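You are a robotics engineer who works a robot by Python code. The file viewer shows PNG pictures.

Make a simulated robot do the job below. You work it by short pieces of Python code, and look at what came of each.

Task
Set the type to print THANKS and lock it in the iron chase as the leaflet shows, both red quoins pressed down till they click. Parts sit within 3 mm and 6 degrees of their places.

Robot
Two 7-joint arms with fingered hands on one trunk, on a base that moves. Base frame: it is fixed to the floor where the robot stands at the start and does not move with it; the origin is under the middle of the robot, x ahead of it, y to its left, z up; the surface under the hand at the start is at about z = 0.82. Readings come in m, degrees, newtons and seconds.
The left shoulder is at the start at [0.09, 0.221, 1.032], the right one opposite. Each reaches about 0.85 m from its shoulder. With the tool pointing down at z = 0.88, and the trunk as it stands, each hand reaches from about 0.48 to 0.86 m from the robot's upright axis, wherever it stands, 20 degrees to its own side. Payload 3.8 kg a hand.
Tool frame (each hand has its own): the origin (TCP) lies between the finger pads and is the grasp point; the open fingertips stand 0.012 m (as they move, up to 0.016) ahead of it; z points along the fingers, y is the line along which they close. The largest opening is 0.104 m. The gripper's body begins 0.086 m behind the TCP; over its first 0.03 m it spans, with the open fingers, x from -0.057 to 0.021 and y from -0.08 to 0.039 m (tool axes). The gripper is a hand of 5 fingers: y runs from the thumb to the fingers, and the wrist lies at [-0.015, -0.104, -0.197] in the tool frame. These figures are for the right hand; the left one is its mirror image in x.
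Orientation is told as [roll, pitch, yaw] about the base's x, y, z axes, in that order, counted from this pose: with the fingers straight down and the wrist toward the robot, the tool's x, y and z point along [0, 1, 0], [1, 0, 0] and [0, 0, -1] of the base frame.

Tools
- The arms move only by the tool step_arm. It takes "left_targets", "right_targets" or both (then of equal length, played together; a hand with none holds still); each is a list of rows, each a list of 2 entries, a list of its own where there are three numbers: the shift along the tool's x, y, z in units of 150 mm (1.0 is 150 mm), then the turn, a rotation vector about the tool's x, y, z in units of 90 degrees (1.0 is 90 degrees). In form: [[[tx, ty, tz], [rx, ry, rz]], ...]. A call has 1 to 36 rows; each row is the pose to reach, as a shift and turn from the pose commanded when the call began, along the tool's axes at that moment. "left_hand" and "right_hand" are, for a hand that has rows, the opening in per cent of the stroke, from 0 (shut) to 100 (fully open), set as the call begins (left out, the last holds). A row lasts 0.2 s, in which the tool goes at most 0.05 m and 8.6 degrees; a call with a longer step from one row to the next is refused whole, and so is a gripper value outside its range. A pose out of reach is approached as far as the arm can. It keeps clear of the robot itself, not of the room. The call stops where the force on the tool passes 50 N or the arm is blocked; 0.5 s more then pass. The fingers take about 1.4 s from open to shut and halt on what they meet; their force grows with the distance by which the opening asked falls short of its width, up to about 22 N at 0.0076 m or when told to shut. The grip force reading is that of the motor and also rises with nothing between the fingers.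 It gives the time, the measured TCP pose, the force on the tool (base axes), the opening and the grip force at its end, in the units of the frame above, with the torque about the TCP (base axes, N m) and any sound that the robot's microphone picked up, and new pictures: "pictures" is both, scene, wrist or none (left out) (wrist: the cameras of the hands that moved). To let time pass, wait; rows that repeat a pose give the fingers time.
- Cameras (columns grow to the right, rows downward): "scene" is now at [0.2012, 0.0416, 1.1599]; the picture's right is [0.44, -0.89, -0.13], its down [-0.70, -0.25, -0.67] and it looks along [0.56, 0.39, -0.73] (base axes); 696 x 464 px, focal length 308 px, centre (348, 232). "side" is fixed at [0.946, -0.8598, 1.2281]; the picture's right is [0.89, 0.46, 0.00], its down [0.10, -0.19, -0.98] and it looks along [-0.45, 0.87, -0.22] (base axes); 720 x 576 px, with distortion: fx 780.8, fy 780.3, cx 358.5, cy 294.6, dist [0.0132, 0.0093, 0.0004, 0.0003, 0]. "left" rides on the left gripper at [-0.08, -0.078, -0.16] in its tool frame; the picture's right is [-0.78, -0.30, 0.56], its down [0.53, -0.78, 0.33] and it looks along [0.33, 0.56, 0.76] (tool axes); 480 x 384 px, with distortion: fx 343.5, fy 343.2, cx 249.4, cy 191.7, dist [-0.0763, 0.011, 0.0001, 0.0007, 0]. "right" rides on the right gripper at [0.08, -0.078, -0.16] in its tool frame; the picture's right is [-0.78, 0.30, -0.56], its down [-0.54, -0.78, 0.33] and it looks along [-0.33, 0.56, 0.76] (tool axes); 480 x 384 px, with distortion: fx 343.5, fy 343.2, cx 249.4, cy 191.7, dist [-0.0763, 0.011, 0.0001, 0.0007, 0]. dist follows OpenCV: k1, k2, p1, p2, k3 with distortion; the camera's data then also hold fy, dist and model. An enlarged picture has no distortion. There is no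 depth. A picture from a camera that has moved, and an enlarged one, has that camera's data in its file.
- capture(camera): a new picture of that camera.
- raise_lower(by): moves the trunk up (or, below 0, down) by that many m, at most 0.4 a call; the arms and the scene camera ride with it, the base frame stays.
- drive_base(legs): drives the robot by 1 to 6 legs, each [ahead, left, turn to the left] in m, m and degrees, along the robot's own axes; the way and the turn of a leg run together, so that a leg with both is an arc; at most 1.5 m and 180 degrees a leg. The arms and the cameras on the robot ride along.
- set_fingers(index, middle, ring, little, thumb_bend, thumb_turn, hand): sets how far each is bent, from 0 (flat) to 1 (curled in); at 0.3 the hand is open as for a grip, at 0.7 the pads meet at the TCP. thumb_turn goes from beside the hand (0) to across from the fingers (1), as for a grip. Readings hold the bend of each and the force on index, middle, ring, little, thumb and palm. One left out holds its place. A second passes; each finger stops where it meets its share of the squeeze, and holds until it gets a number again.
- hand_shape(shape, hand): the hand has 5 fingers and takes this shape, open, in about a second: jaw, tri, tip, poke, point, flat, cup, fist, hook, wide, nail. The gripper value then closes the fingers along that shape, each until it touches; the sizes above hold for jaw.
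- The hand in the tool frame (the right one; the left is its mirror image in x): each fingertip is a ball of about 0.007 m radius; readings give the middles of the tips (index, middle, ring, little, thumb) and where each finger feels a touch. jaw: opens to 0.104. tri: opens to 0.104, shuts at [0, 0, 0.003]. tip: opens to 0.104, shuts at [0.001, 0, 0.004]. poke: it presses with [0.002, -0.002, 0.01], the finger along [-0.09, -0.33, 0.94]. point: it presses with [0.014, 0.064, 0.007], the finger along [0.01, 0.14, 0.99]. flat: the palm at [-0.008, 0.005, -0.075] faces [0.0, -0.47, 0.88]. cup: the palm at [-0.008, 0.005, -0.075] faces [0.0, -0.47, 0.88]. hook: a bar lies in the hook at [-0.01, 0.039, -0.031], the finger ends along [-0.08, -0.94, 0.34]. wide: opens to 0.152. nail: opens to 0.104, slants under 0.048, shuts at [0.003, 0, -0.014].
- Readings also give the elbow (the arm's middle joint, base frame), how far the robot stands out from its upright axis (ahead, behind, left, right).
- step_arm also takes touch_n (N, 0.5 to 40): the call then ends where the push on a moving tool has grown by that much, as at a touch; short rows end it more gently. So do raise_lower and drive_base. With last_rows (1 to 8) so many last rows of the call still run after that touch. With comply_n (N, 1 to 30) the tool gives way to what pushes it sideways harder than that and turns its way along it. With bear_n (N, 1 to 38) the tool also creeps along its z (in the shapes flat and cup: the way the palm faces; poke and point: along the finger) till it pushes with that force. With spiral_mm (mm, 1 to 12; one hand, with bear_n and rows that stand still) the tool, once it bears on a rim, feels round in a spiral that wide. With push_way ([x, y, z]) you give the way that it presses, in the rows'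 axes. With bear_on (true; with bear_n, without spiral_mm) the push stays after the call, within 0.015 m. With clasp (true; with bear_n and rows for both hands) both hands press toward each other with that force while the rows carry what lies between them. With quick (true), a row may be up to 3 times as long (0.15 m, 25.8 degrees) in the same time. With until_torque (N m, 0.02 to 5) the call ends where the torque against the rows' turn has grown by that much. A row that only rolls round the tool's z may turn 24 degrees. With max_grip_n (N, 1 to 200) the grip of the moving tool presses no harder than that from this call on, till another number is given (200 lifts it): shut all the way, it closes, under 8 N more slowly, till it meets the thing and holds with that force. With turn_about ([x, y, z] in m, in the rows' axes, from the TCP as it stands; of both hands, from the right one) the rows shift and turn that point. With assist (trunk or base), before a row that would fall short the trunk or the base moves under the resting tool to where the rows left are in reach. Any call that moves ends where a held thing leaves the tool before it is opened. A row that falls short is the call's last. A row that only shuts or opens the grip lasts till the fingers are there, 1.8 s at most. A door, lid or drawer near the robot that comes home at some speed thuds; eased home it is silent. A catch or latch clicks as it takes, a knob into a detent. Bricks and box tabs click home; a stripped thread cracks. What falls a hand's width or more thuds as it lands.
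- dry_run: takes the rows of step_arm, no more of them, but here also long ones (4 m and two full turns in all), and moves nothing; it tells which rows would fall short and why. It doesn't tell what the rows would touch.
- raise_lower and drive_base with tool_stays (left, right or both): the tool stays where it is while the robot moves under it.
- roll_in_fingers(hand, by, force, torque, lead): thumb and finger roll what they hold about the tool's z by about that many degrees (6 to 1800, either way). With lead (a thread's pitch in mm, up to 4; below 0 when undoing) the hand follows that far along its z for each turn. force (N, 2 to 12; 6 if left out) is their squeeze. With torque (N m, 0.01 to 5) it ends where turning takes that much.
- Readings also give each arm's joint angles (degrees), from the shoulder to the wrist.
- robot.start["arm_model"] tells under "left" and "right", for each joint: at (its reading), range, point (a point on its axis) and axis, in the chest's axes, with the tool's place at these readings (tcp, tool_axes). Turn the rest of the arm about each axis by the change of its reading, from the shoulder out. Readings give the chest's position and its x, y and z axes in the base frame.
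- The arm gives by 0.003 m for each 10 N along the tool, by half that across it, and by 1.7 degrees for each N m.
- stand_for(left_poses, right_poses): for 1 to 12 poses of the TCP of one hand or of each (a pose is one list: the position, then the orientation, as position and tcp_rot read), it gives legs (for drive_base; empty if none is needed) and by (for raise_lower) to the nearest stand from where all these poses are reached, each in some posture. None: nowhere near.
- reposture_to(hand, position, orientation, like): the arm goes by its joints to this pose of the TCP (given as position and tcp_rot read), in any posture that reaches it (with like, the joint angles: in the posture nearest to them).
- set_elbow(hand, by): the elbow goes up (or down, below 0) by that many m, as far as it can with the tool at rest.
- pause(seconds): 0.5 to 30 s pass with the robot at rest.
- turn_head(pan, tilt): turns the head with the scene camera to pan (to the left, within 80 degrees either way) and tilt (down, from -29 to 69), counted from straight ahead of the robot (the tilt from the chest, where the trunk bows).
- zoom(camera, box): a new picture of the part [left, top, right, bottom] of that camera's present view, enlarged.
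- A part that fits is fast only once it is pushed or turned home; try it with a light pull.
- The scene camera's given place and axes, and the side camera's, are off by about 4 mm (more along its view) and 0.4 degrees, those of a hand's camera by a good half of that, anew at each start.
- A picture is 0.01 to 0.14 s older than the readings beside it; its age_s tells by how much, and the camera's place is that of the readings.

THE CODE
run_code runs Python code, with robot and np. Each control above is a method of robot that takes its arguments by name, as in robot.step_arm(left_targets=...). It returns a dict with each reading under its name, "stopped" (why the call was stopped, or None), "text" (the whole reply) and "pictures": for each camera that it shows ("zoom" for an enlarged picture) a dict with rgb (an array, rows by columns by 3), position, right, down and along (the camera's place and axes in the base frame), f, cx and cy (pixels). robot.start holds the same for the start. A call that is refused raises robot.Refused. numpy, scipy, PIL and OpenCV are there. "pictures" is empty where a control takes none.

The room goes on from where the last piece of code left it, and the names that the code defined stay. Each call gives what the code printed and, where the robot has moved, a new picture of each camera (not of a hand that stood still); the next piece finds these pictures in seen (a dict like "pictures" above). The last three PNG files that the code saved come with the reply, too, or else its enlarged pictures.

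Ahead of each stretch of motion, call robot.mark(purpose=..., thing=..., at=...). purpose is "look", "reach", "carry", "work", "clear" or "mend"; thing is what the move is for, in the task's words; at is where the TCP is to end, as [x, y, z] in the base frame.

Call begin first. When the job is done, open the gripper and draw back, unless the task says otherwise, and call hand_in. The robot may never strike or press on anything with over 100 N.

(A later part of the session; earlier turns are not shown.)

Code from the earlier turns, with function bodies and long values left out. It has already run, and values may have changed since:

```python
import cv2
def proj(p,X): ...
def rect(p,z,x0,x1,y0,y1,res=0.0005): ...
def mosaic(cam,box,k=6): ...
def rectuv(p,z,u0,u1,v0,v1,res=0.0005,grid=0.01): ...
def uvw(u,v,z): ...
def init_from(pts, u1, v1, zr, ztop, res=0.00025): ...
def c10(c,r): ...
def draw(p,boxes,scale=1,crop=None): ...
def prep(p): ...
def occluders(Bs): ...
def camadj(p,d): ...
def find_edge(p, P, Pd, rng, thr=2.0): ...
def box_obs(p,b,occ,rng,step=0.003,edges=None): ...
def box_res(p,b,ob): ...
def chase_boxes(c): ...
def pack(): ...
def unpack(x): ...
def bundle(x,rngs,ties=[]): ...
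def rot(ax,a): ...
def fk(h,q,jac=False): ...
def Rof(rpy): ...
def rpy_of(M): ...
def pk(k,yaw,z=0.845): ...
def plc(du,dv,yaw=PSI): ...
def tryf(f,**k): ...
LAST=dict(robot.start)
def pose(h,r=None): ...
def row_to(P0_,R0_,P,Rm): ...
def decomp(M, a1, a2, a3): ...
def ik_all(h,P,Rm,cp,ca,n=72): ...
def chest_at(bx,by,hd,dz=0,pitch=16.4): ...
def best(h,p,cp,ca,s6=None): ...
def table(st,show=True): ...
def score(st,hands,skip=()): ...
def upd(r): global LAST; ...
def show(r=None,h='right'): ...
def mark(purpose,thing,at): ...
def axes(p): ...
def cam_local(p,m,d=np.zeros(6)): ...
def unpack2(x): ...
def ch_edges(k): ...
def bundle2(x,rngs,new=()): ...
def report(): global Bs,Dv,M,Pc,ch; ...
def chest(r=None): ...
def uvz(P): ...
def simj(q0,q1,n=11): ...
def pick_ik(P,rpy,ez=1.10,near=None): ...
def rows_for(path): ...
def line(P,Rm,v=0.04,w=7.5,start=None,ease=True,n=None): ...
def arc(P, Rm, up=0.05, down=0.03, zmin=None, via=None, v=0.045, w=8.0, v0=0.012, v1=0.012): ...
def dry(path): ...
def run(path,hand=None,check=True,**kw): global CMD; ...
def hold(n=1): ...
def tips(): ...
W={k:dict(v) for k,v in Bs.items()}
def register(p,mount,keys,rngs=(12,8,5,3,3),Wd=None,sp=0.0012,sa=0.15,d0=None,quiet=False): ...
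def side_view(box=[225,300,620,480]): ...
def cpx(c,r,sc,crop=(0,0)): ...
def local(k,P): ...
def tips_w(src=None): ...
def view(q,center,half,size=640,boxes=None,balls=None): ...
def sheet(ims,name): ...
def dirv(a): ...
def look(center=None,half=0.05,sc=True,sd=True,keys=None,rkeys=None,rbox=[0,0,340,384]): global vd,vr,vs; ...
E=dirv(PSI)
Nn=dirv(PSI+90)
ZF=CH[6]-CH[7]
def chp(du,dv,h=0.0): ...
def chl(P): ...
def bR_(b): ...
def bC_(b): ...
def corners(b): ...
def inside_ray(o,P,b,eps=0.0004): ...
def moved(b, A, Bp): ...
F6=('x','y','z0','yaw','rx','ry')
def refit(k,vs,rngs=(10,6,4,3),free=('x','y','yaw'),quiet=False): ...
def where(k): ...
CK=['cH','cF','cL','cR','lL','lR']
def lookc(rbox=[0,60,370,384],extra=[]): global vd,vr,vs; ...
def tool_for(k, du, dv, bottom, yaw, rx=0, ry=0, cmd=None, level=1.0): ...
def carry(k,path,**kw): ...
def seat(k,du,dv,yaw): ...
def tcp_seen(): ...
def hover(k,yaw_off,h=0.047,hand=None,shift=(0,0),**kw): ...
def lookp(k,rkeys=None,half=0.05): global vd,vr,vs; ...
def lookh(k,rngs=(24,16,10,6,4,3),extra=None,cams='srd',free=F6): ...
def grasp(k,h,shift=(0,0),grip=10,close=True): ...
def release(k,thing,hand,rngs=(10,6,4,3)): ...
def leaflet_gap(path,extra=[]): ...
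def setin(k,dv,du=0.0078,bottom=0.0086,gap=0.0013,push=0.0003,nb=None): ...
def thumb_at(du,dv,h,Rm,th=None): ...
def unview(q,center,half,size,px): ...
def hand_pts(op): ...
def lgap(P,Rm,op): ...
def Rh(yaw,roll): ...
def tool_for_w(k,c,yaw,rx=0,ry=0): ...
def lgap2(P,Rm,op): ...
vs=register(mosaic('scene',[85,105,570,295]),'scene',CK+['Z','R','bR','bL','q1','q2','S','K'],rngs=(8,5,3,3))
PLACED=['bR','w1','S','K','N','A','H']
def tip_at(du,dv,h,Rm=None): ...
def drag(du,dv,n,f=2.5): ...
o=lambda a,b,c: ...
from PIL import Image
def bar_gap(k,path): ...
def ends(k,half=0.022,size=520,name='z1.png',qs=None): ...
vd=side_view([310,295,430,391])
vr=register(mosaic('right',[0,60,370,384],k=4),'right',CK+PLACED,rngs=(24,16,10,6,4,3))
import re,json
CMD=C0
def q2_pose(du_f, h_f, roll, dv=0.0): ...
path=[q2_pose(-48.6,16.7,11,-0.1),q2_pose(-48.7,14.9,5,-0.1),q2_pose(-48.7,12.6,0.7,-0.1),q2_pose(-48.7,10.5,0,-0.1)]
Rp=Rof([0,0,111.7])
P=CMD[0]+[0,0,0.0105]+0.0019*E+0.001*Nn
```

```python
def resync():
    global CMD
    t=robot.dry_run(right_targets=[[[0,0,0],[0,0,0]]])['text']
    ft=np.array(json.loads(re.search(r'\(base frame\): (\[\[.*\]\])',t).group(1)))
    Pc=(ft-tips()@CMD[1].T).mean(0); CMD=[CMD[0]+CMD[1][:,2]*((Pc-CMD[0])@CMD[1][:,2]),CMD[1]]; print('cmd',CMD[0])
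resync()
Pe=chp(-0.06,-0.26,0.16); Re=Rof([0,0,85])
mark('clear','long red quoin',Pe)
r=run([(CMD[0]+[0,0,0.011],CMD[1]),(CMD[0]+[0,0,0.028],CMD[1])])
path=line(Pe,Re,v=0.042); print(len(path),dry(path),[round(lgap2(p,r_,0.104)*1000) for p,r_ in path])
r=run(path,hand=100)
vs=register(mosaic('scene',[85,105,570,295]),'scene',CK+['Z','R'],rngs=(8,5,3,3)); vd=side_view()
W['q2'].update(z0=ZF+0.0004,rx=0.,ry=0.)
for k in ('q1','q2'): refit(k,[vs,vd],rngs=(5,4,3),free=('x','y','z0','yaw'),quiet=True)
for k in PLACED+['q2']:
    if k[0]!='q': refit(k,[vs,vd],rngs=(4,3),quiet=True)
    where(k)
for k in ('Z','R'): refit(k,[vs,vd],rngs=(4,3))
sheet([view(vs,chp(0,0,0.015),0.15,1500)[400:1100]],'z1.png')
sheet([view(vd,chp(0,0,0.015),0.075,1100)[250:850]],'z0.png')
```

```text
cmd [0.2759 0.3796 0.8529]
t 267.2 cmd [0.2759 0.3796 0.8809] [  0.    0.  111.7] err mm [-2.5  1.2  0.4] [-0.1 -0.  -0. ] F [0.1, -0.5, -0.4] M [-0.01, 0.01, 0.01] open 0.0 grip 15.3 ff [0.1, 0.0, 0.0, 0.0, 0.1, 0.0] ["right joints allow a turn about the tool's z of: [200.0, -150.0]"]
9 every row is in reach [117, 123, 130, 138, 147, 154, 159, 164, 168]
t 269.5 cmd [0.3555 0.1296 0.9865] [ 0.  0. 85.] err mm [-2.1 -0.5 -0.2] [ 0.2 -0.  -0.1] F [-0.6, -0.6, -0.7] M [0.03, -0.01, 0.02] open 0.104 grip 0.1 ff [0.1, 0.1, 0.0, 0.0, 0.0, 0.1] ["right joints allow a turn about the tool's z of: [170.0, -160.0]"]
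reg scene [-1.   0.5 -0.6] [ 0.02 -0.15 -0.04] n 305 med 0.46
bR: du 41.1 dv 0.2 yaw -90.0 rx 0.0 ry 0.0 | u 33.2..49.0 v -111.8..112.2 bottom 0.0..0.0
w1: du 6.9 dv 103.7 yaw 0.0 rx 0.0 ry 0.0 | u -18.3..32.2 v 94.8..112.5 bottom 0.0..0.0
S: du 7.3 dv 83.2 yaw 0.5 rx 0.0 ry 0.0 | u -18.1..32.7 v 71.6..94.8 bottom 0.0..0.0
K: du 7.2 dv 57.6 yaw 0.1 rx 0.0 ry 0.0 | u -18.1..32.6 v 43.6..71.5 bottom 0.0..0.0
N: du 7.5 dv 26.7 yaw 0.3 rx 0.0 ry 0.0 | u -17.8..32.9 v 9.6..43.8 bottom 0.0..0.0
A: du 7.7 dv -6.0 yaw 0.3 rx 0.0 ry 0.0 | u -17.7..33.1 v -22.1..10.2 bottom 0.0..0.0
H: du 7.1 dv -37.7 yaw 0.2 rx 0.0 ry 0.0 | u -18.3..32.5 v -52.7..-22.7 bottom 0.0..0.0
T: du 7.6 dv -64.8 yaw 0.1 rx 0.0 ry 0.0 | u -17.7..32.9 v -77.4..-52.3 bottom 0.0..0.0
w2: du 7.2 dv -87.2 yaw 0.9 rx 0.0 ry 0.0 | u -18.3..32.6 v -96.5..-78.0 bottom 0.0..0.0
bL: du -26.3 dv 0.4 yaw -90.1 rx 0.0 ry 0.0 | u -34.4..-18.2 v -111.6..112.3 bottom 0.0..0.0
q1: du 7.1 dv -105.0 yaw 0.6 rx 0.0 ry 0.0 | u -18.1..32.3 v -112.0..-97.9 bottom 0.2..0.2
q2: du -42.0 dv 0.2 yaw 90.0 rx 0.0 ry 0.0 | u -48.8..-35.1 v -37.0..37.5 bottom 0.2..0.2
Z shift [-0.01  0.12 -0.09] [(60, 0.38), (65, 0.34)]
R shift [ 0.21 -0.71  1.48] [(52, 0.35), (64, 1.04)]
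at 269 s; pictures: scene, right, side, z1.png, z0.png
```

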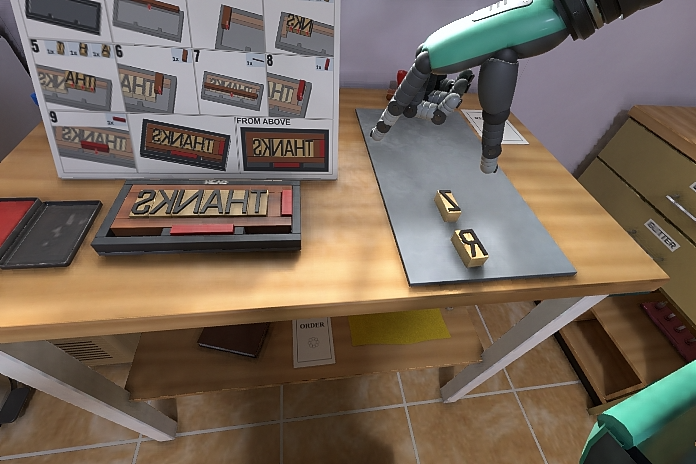

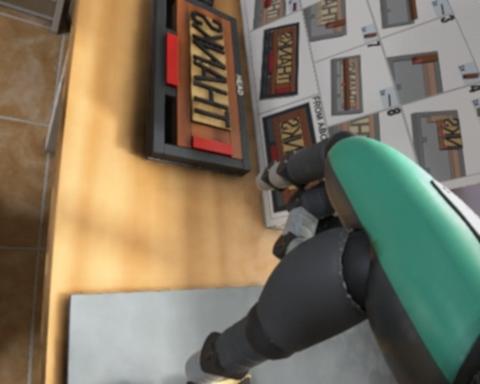

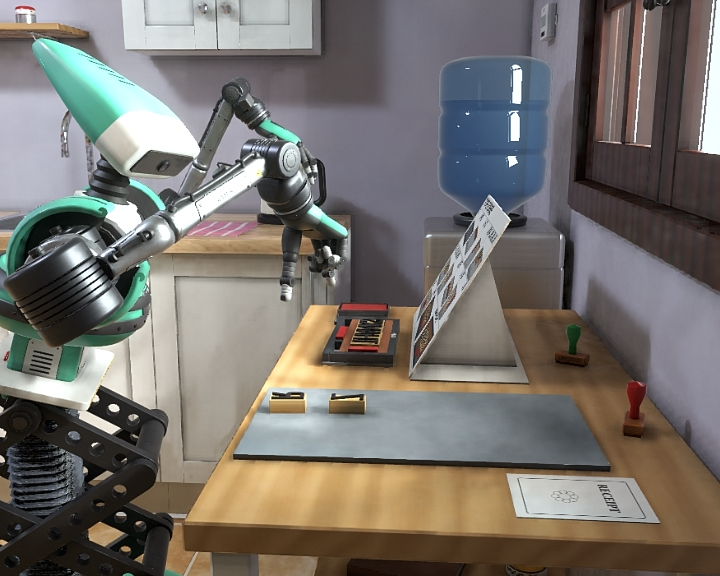

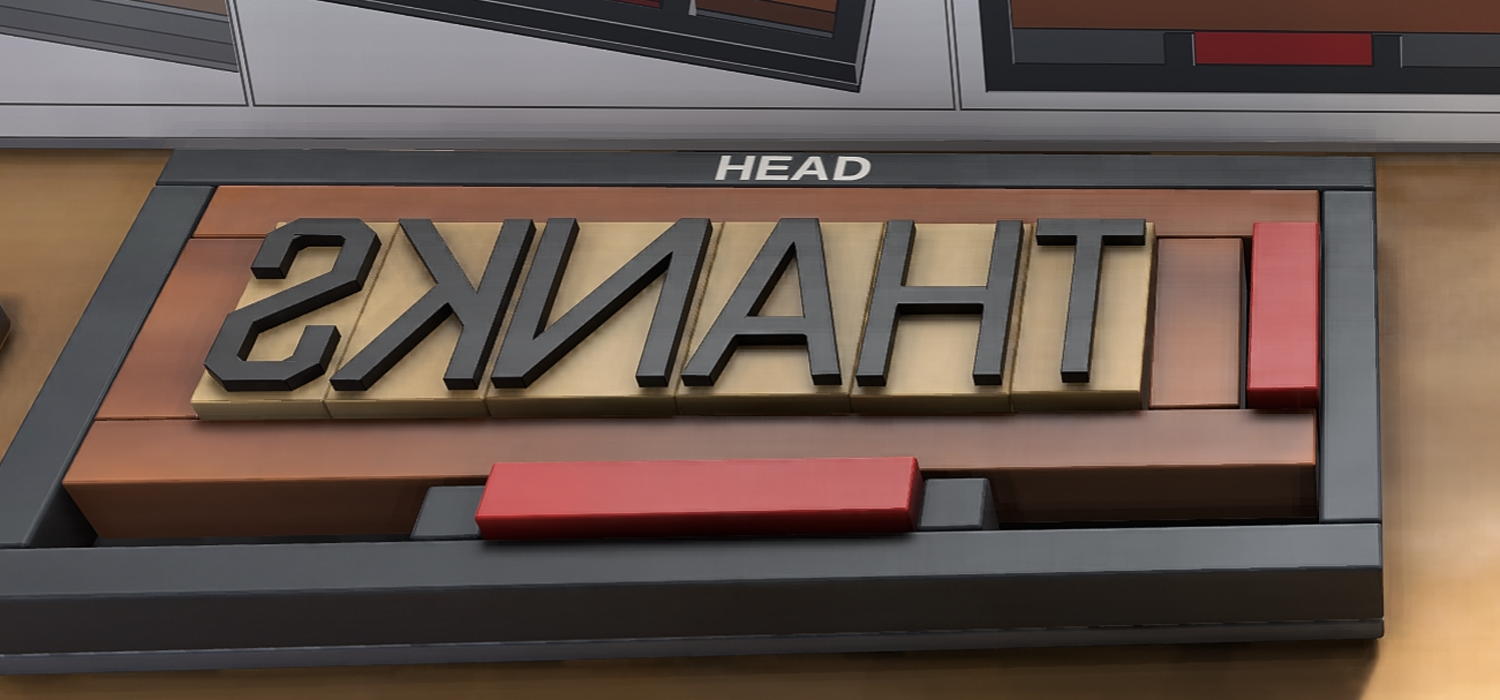

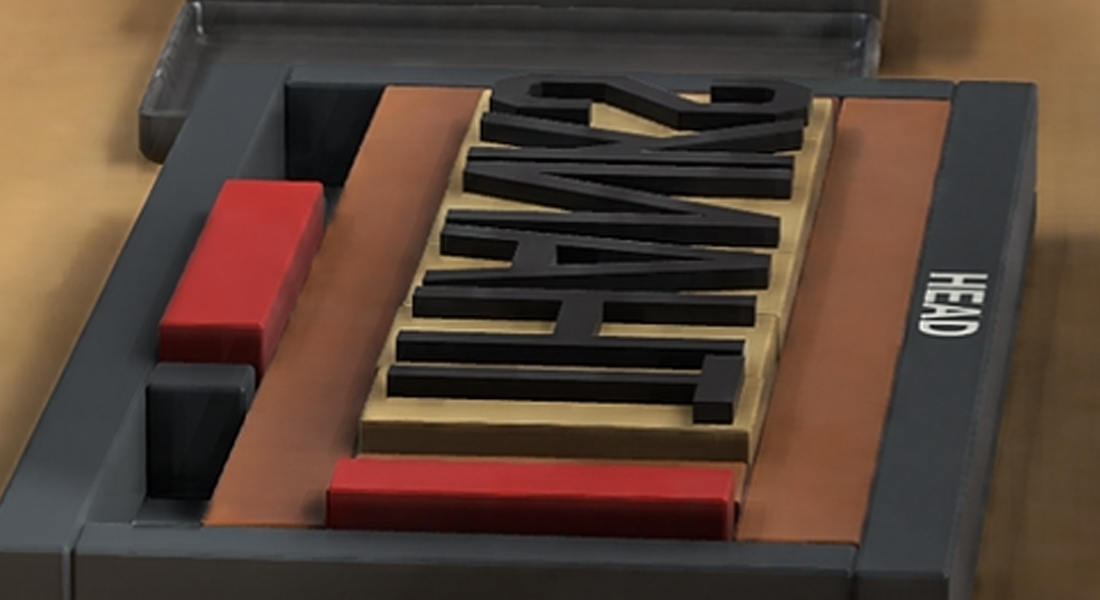

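```python
def rect(q,h,s=6):
    dv,du=np.meshgrid(np.arange(135*s,-135*s,-1)/s,np.arange(70*s,-70*s,-1)/s)
    X=chp(0,0,h)+du.reshape(-1,1)/1000*E+dv.reshape(-1,1)/1000*Nn
    p=proj(q,X).reshape(du.shape+(2,)).astype(np.float32)-0.5
    return cv2.remap(q['rgb'],p[...,0],p[...,1],cv2.INTER_CUBIC)
top=rect(vs,0.0233); Image.fromarray(top).save('z0.png')
lf=robot.zoom(camera='scene',box=[228,108,344,185.3])['pictures']['zoom']
Image.fromarray(cv2.resize(lf['rgb'],None,fx=2,fy=2,interpolation=cv2.INTER_CUBIC)).save('z1.png'); print(lf['rgb'].shape)
```

```text
(464, 696, 3)
at 269 s; pictures: z0.png, z1.png
```

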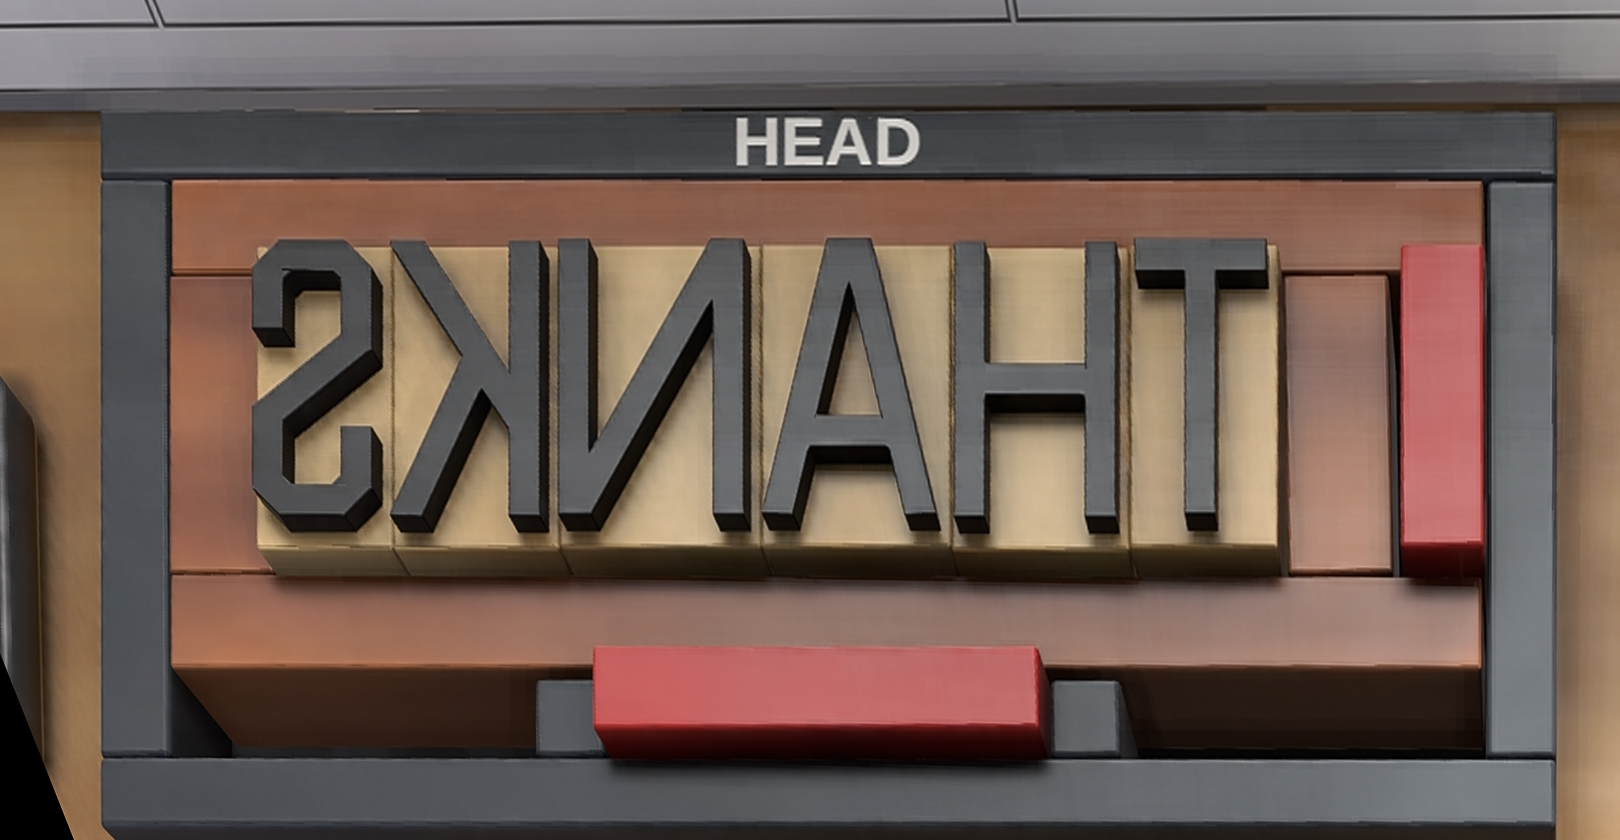

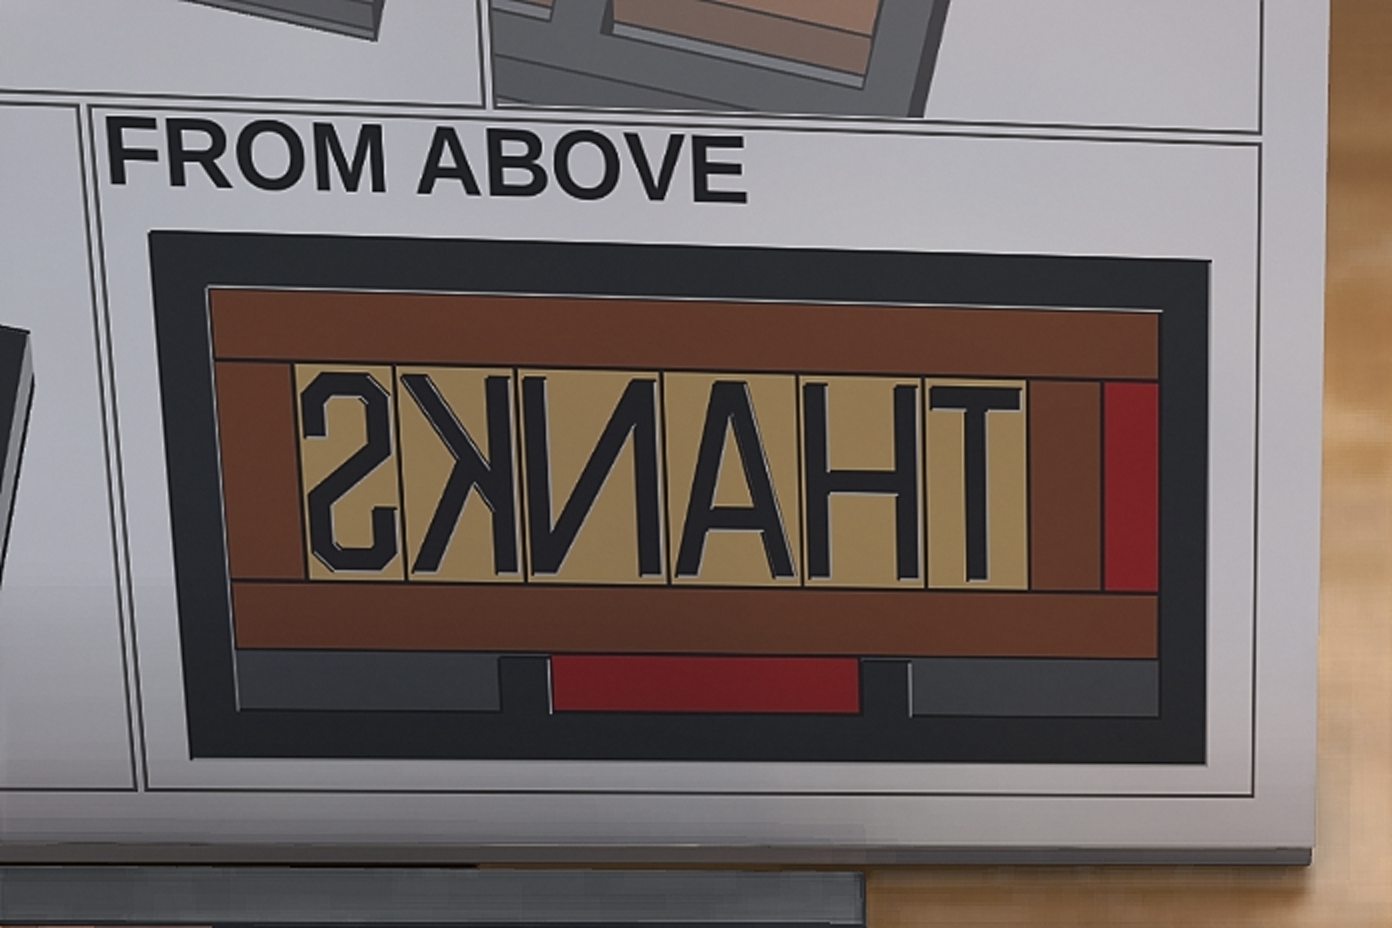

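```python
src=np.float32([[148.5,231],[1211.5,260.5],[1205.5,764.5],[190.5,759]])
dst=np.float32([[(135-124.4)*6,(70-60.9)*6],[(135+124.4)*6,(70-60.9)*6],[(135+124.4)*6,(70+60.9)*6],[(135-124.4)*6,(70+60.9)*6]])
L2=cv2.warpPerspective(cv2.resize(lf['rgb'],None,fx=2,fy=2,interpolation=cv2.INTER_CUBIC),cv2.getPerspectiveTransform(src,dst),(1620,840),flags=cv2.INTER_CUBIC)
Image.fromarray(np.vstack([L2[180:470],top[230:600]])).save('z0.png')
def runs(im,row):
    a=im[row-3:row+4].astype(float).mean(0); y=a[:,0]-a[:,2]; m=y<18; e=np.flatnonzero(np.diff(m.astype(int)))+1
    return [(round(135-s/6,1),round(135-t/6,1),round(135-(s+t)/12,2)) for s,t in zip(e[:-1],e[1:]) if m[s] and t-s>15]
for row in (330,490): print(row,'leaflet',runs(L2,row)); print(row,'forme  ',runs(top,row))
```

```text
330 leaflet [(np.float64(77.7), np.float64(72.2), np.float64(74.92)), (np.float64(60.2), np.float64(53.3), np.float64(56.75)), (np.float64(49.5), np.float64(44.0), np.float64(46.75)), (np.float64(41.0), np.float64(35.5), np.float64(38.25)), (np.float64(23.8), np.float64(17.7), np.float64(20.75)), (np.float64(15.3), np.float64(9.7), np.float64(12.5)), (np.float64(-0.5), np.float64(-6.2), np.float64(-3.33)), (np.float64(-9.7), np.float64(-15.2), np.float64(-12.42)), (np.float64(-25.5), np.float64(-31.0), np.float64(-28.25)), (np.float64(-47.3), np.float64(-52.7), np.float64(-50.0)), (np.float64(-64.3), np.float64(-69.5), np.float64(-66.92))]
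330 forme   [(np.float64(118.0), np.float64(106.8), np.float64(112.42)), (np.float64(92.5), np.float64(86.2), np.float64(89.33)), (np.float64(78.0), np.float64(71.3), np.float64(74.67)), (np.float64(60.8), np.float64(54.7), np.float64(57.75)), (np.float64(50.0), np.float64(43.5), np.float64(46.75)), (np.float64(42.0), np.float64(35.7), np.float64(38.83)), (np.float64(25.0), np.float64(10.0), np.float64(17.5)), (np.float64(0.7), np.float64(-6.7), np.float64(-3.0)), (np.float64(-8.2), np.float64(-14.0), np.float64(-11.08)), (np.float64(-24.2), np.float64(-29.5), np.float64(-26.83)), (np.float64(-46.0), np.float64(-51.3), np.float64(-48.67)), (np.float64(-62.5), np.float64(-67.8), np.float64(-65.17)), (np.float64(-112.7), np.float64(-124.5), np.float64(-118.58))]
490 leaflet [(np.float64(92.0), np.float64(72.7), np.float64(82.33)), (np.float64(67.5), np.float64(61.5), np.float64(64.5)), (np.float64(49.5), np.float64(44.0), np.float64(46.75)), (np.float64(40.8), np.float64(32.7), np.float64(36.75)), (np.float64(15.2), np.float64(9.7), np.float64(12.42)), (np.float64(5.7), np.float64(0.2), np.float64(2.92)), (np.float64(-16.0), np.float64(-21.7), np.float64(-18.83)), (np.float64(-25.7), np.float64(-31.2), np.float64(-28.42)), (np.float64(-47.3), np.float64(-52.8), np.float64(-50.08)), (np.float64(-64.5), np.float64(-69.7), np.float64(-67.08))]
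490 forme   [(np.float64(118.2), np.float64(106.7), np.float64(112.42)), (np.float64(92.5), np.float64(71.5), np.float64(82.0)), (np.float64(68.2), np.float64(59.7), np.float64(63.92)), (np.float64(50.0), np.float64(43.7), np.float64(46.83)), (np.float64(42.0), np.float64(31.3), np.float64(36.67)), (np.float64(16.2), np.float64(9.8), np.float64(13.0)), (np.float64(7.2), np.float64(0.2), np.float64(3.67)), (np.float64(-14.7), np.float64(-20.3), np.float64(-17.5)), (np.float64(-24.0), np.float64(-29.5), np.float64(-26.75)), (np.float64(-45.8), np.float64(-51.2), np.float64(-48.5)), (np.float64(-62.5), np.float64(-67.7), np.float64(-65.08)), (np.float64(-112.7), np.float64(-124.5), np.float64(-118.58))]
at 269 s; pictures: z0.png
```

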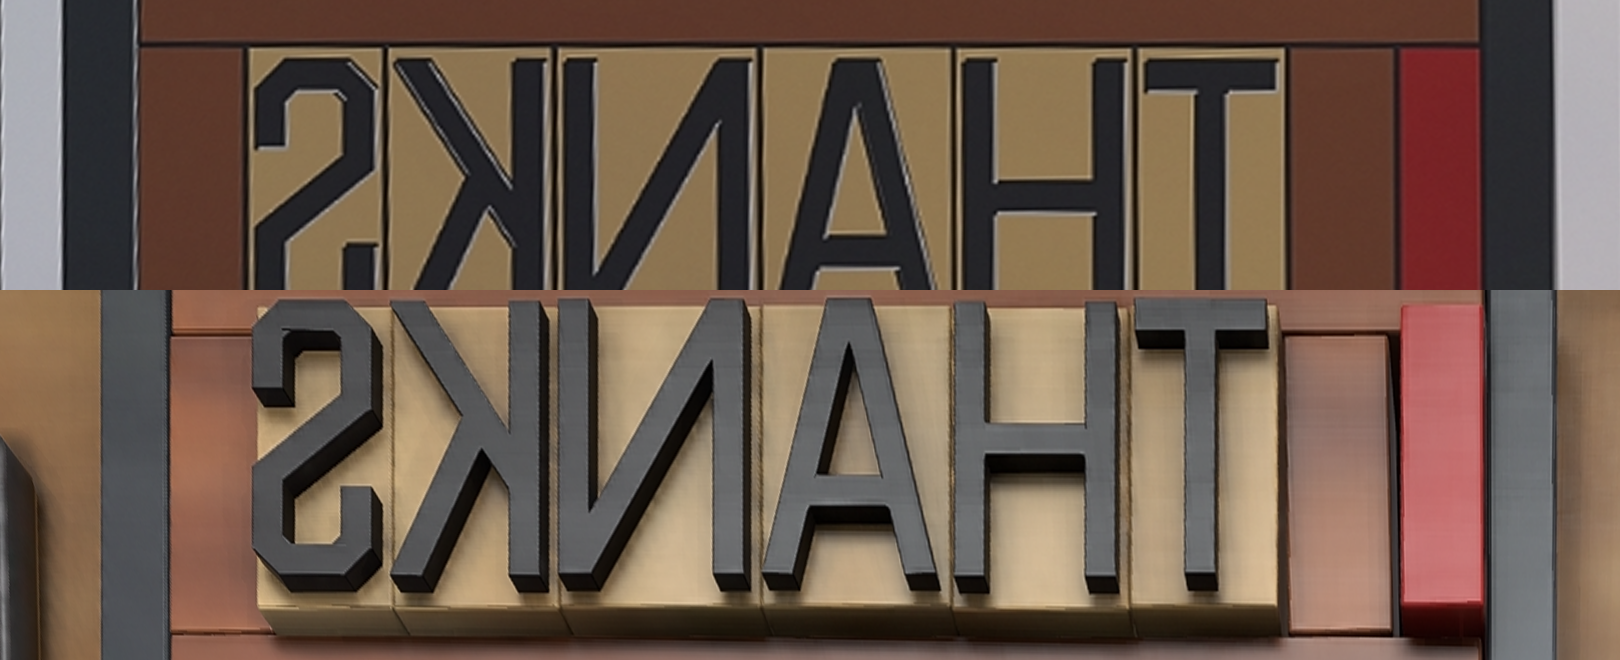

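Request:
hand_in()

```text
Handed in.
```

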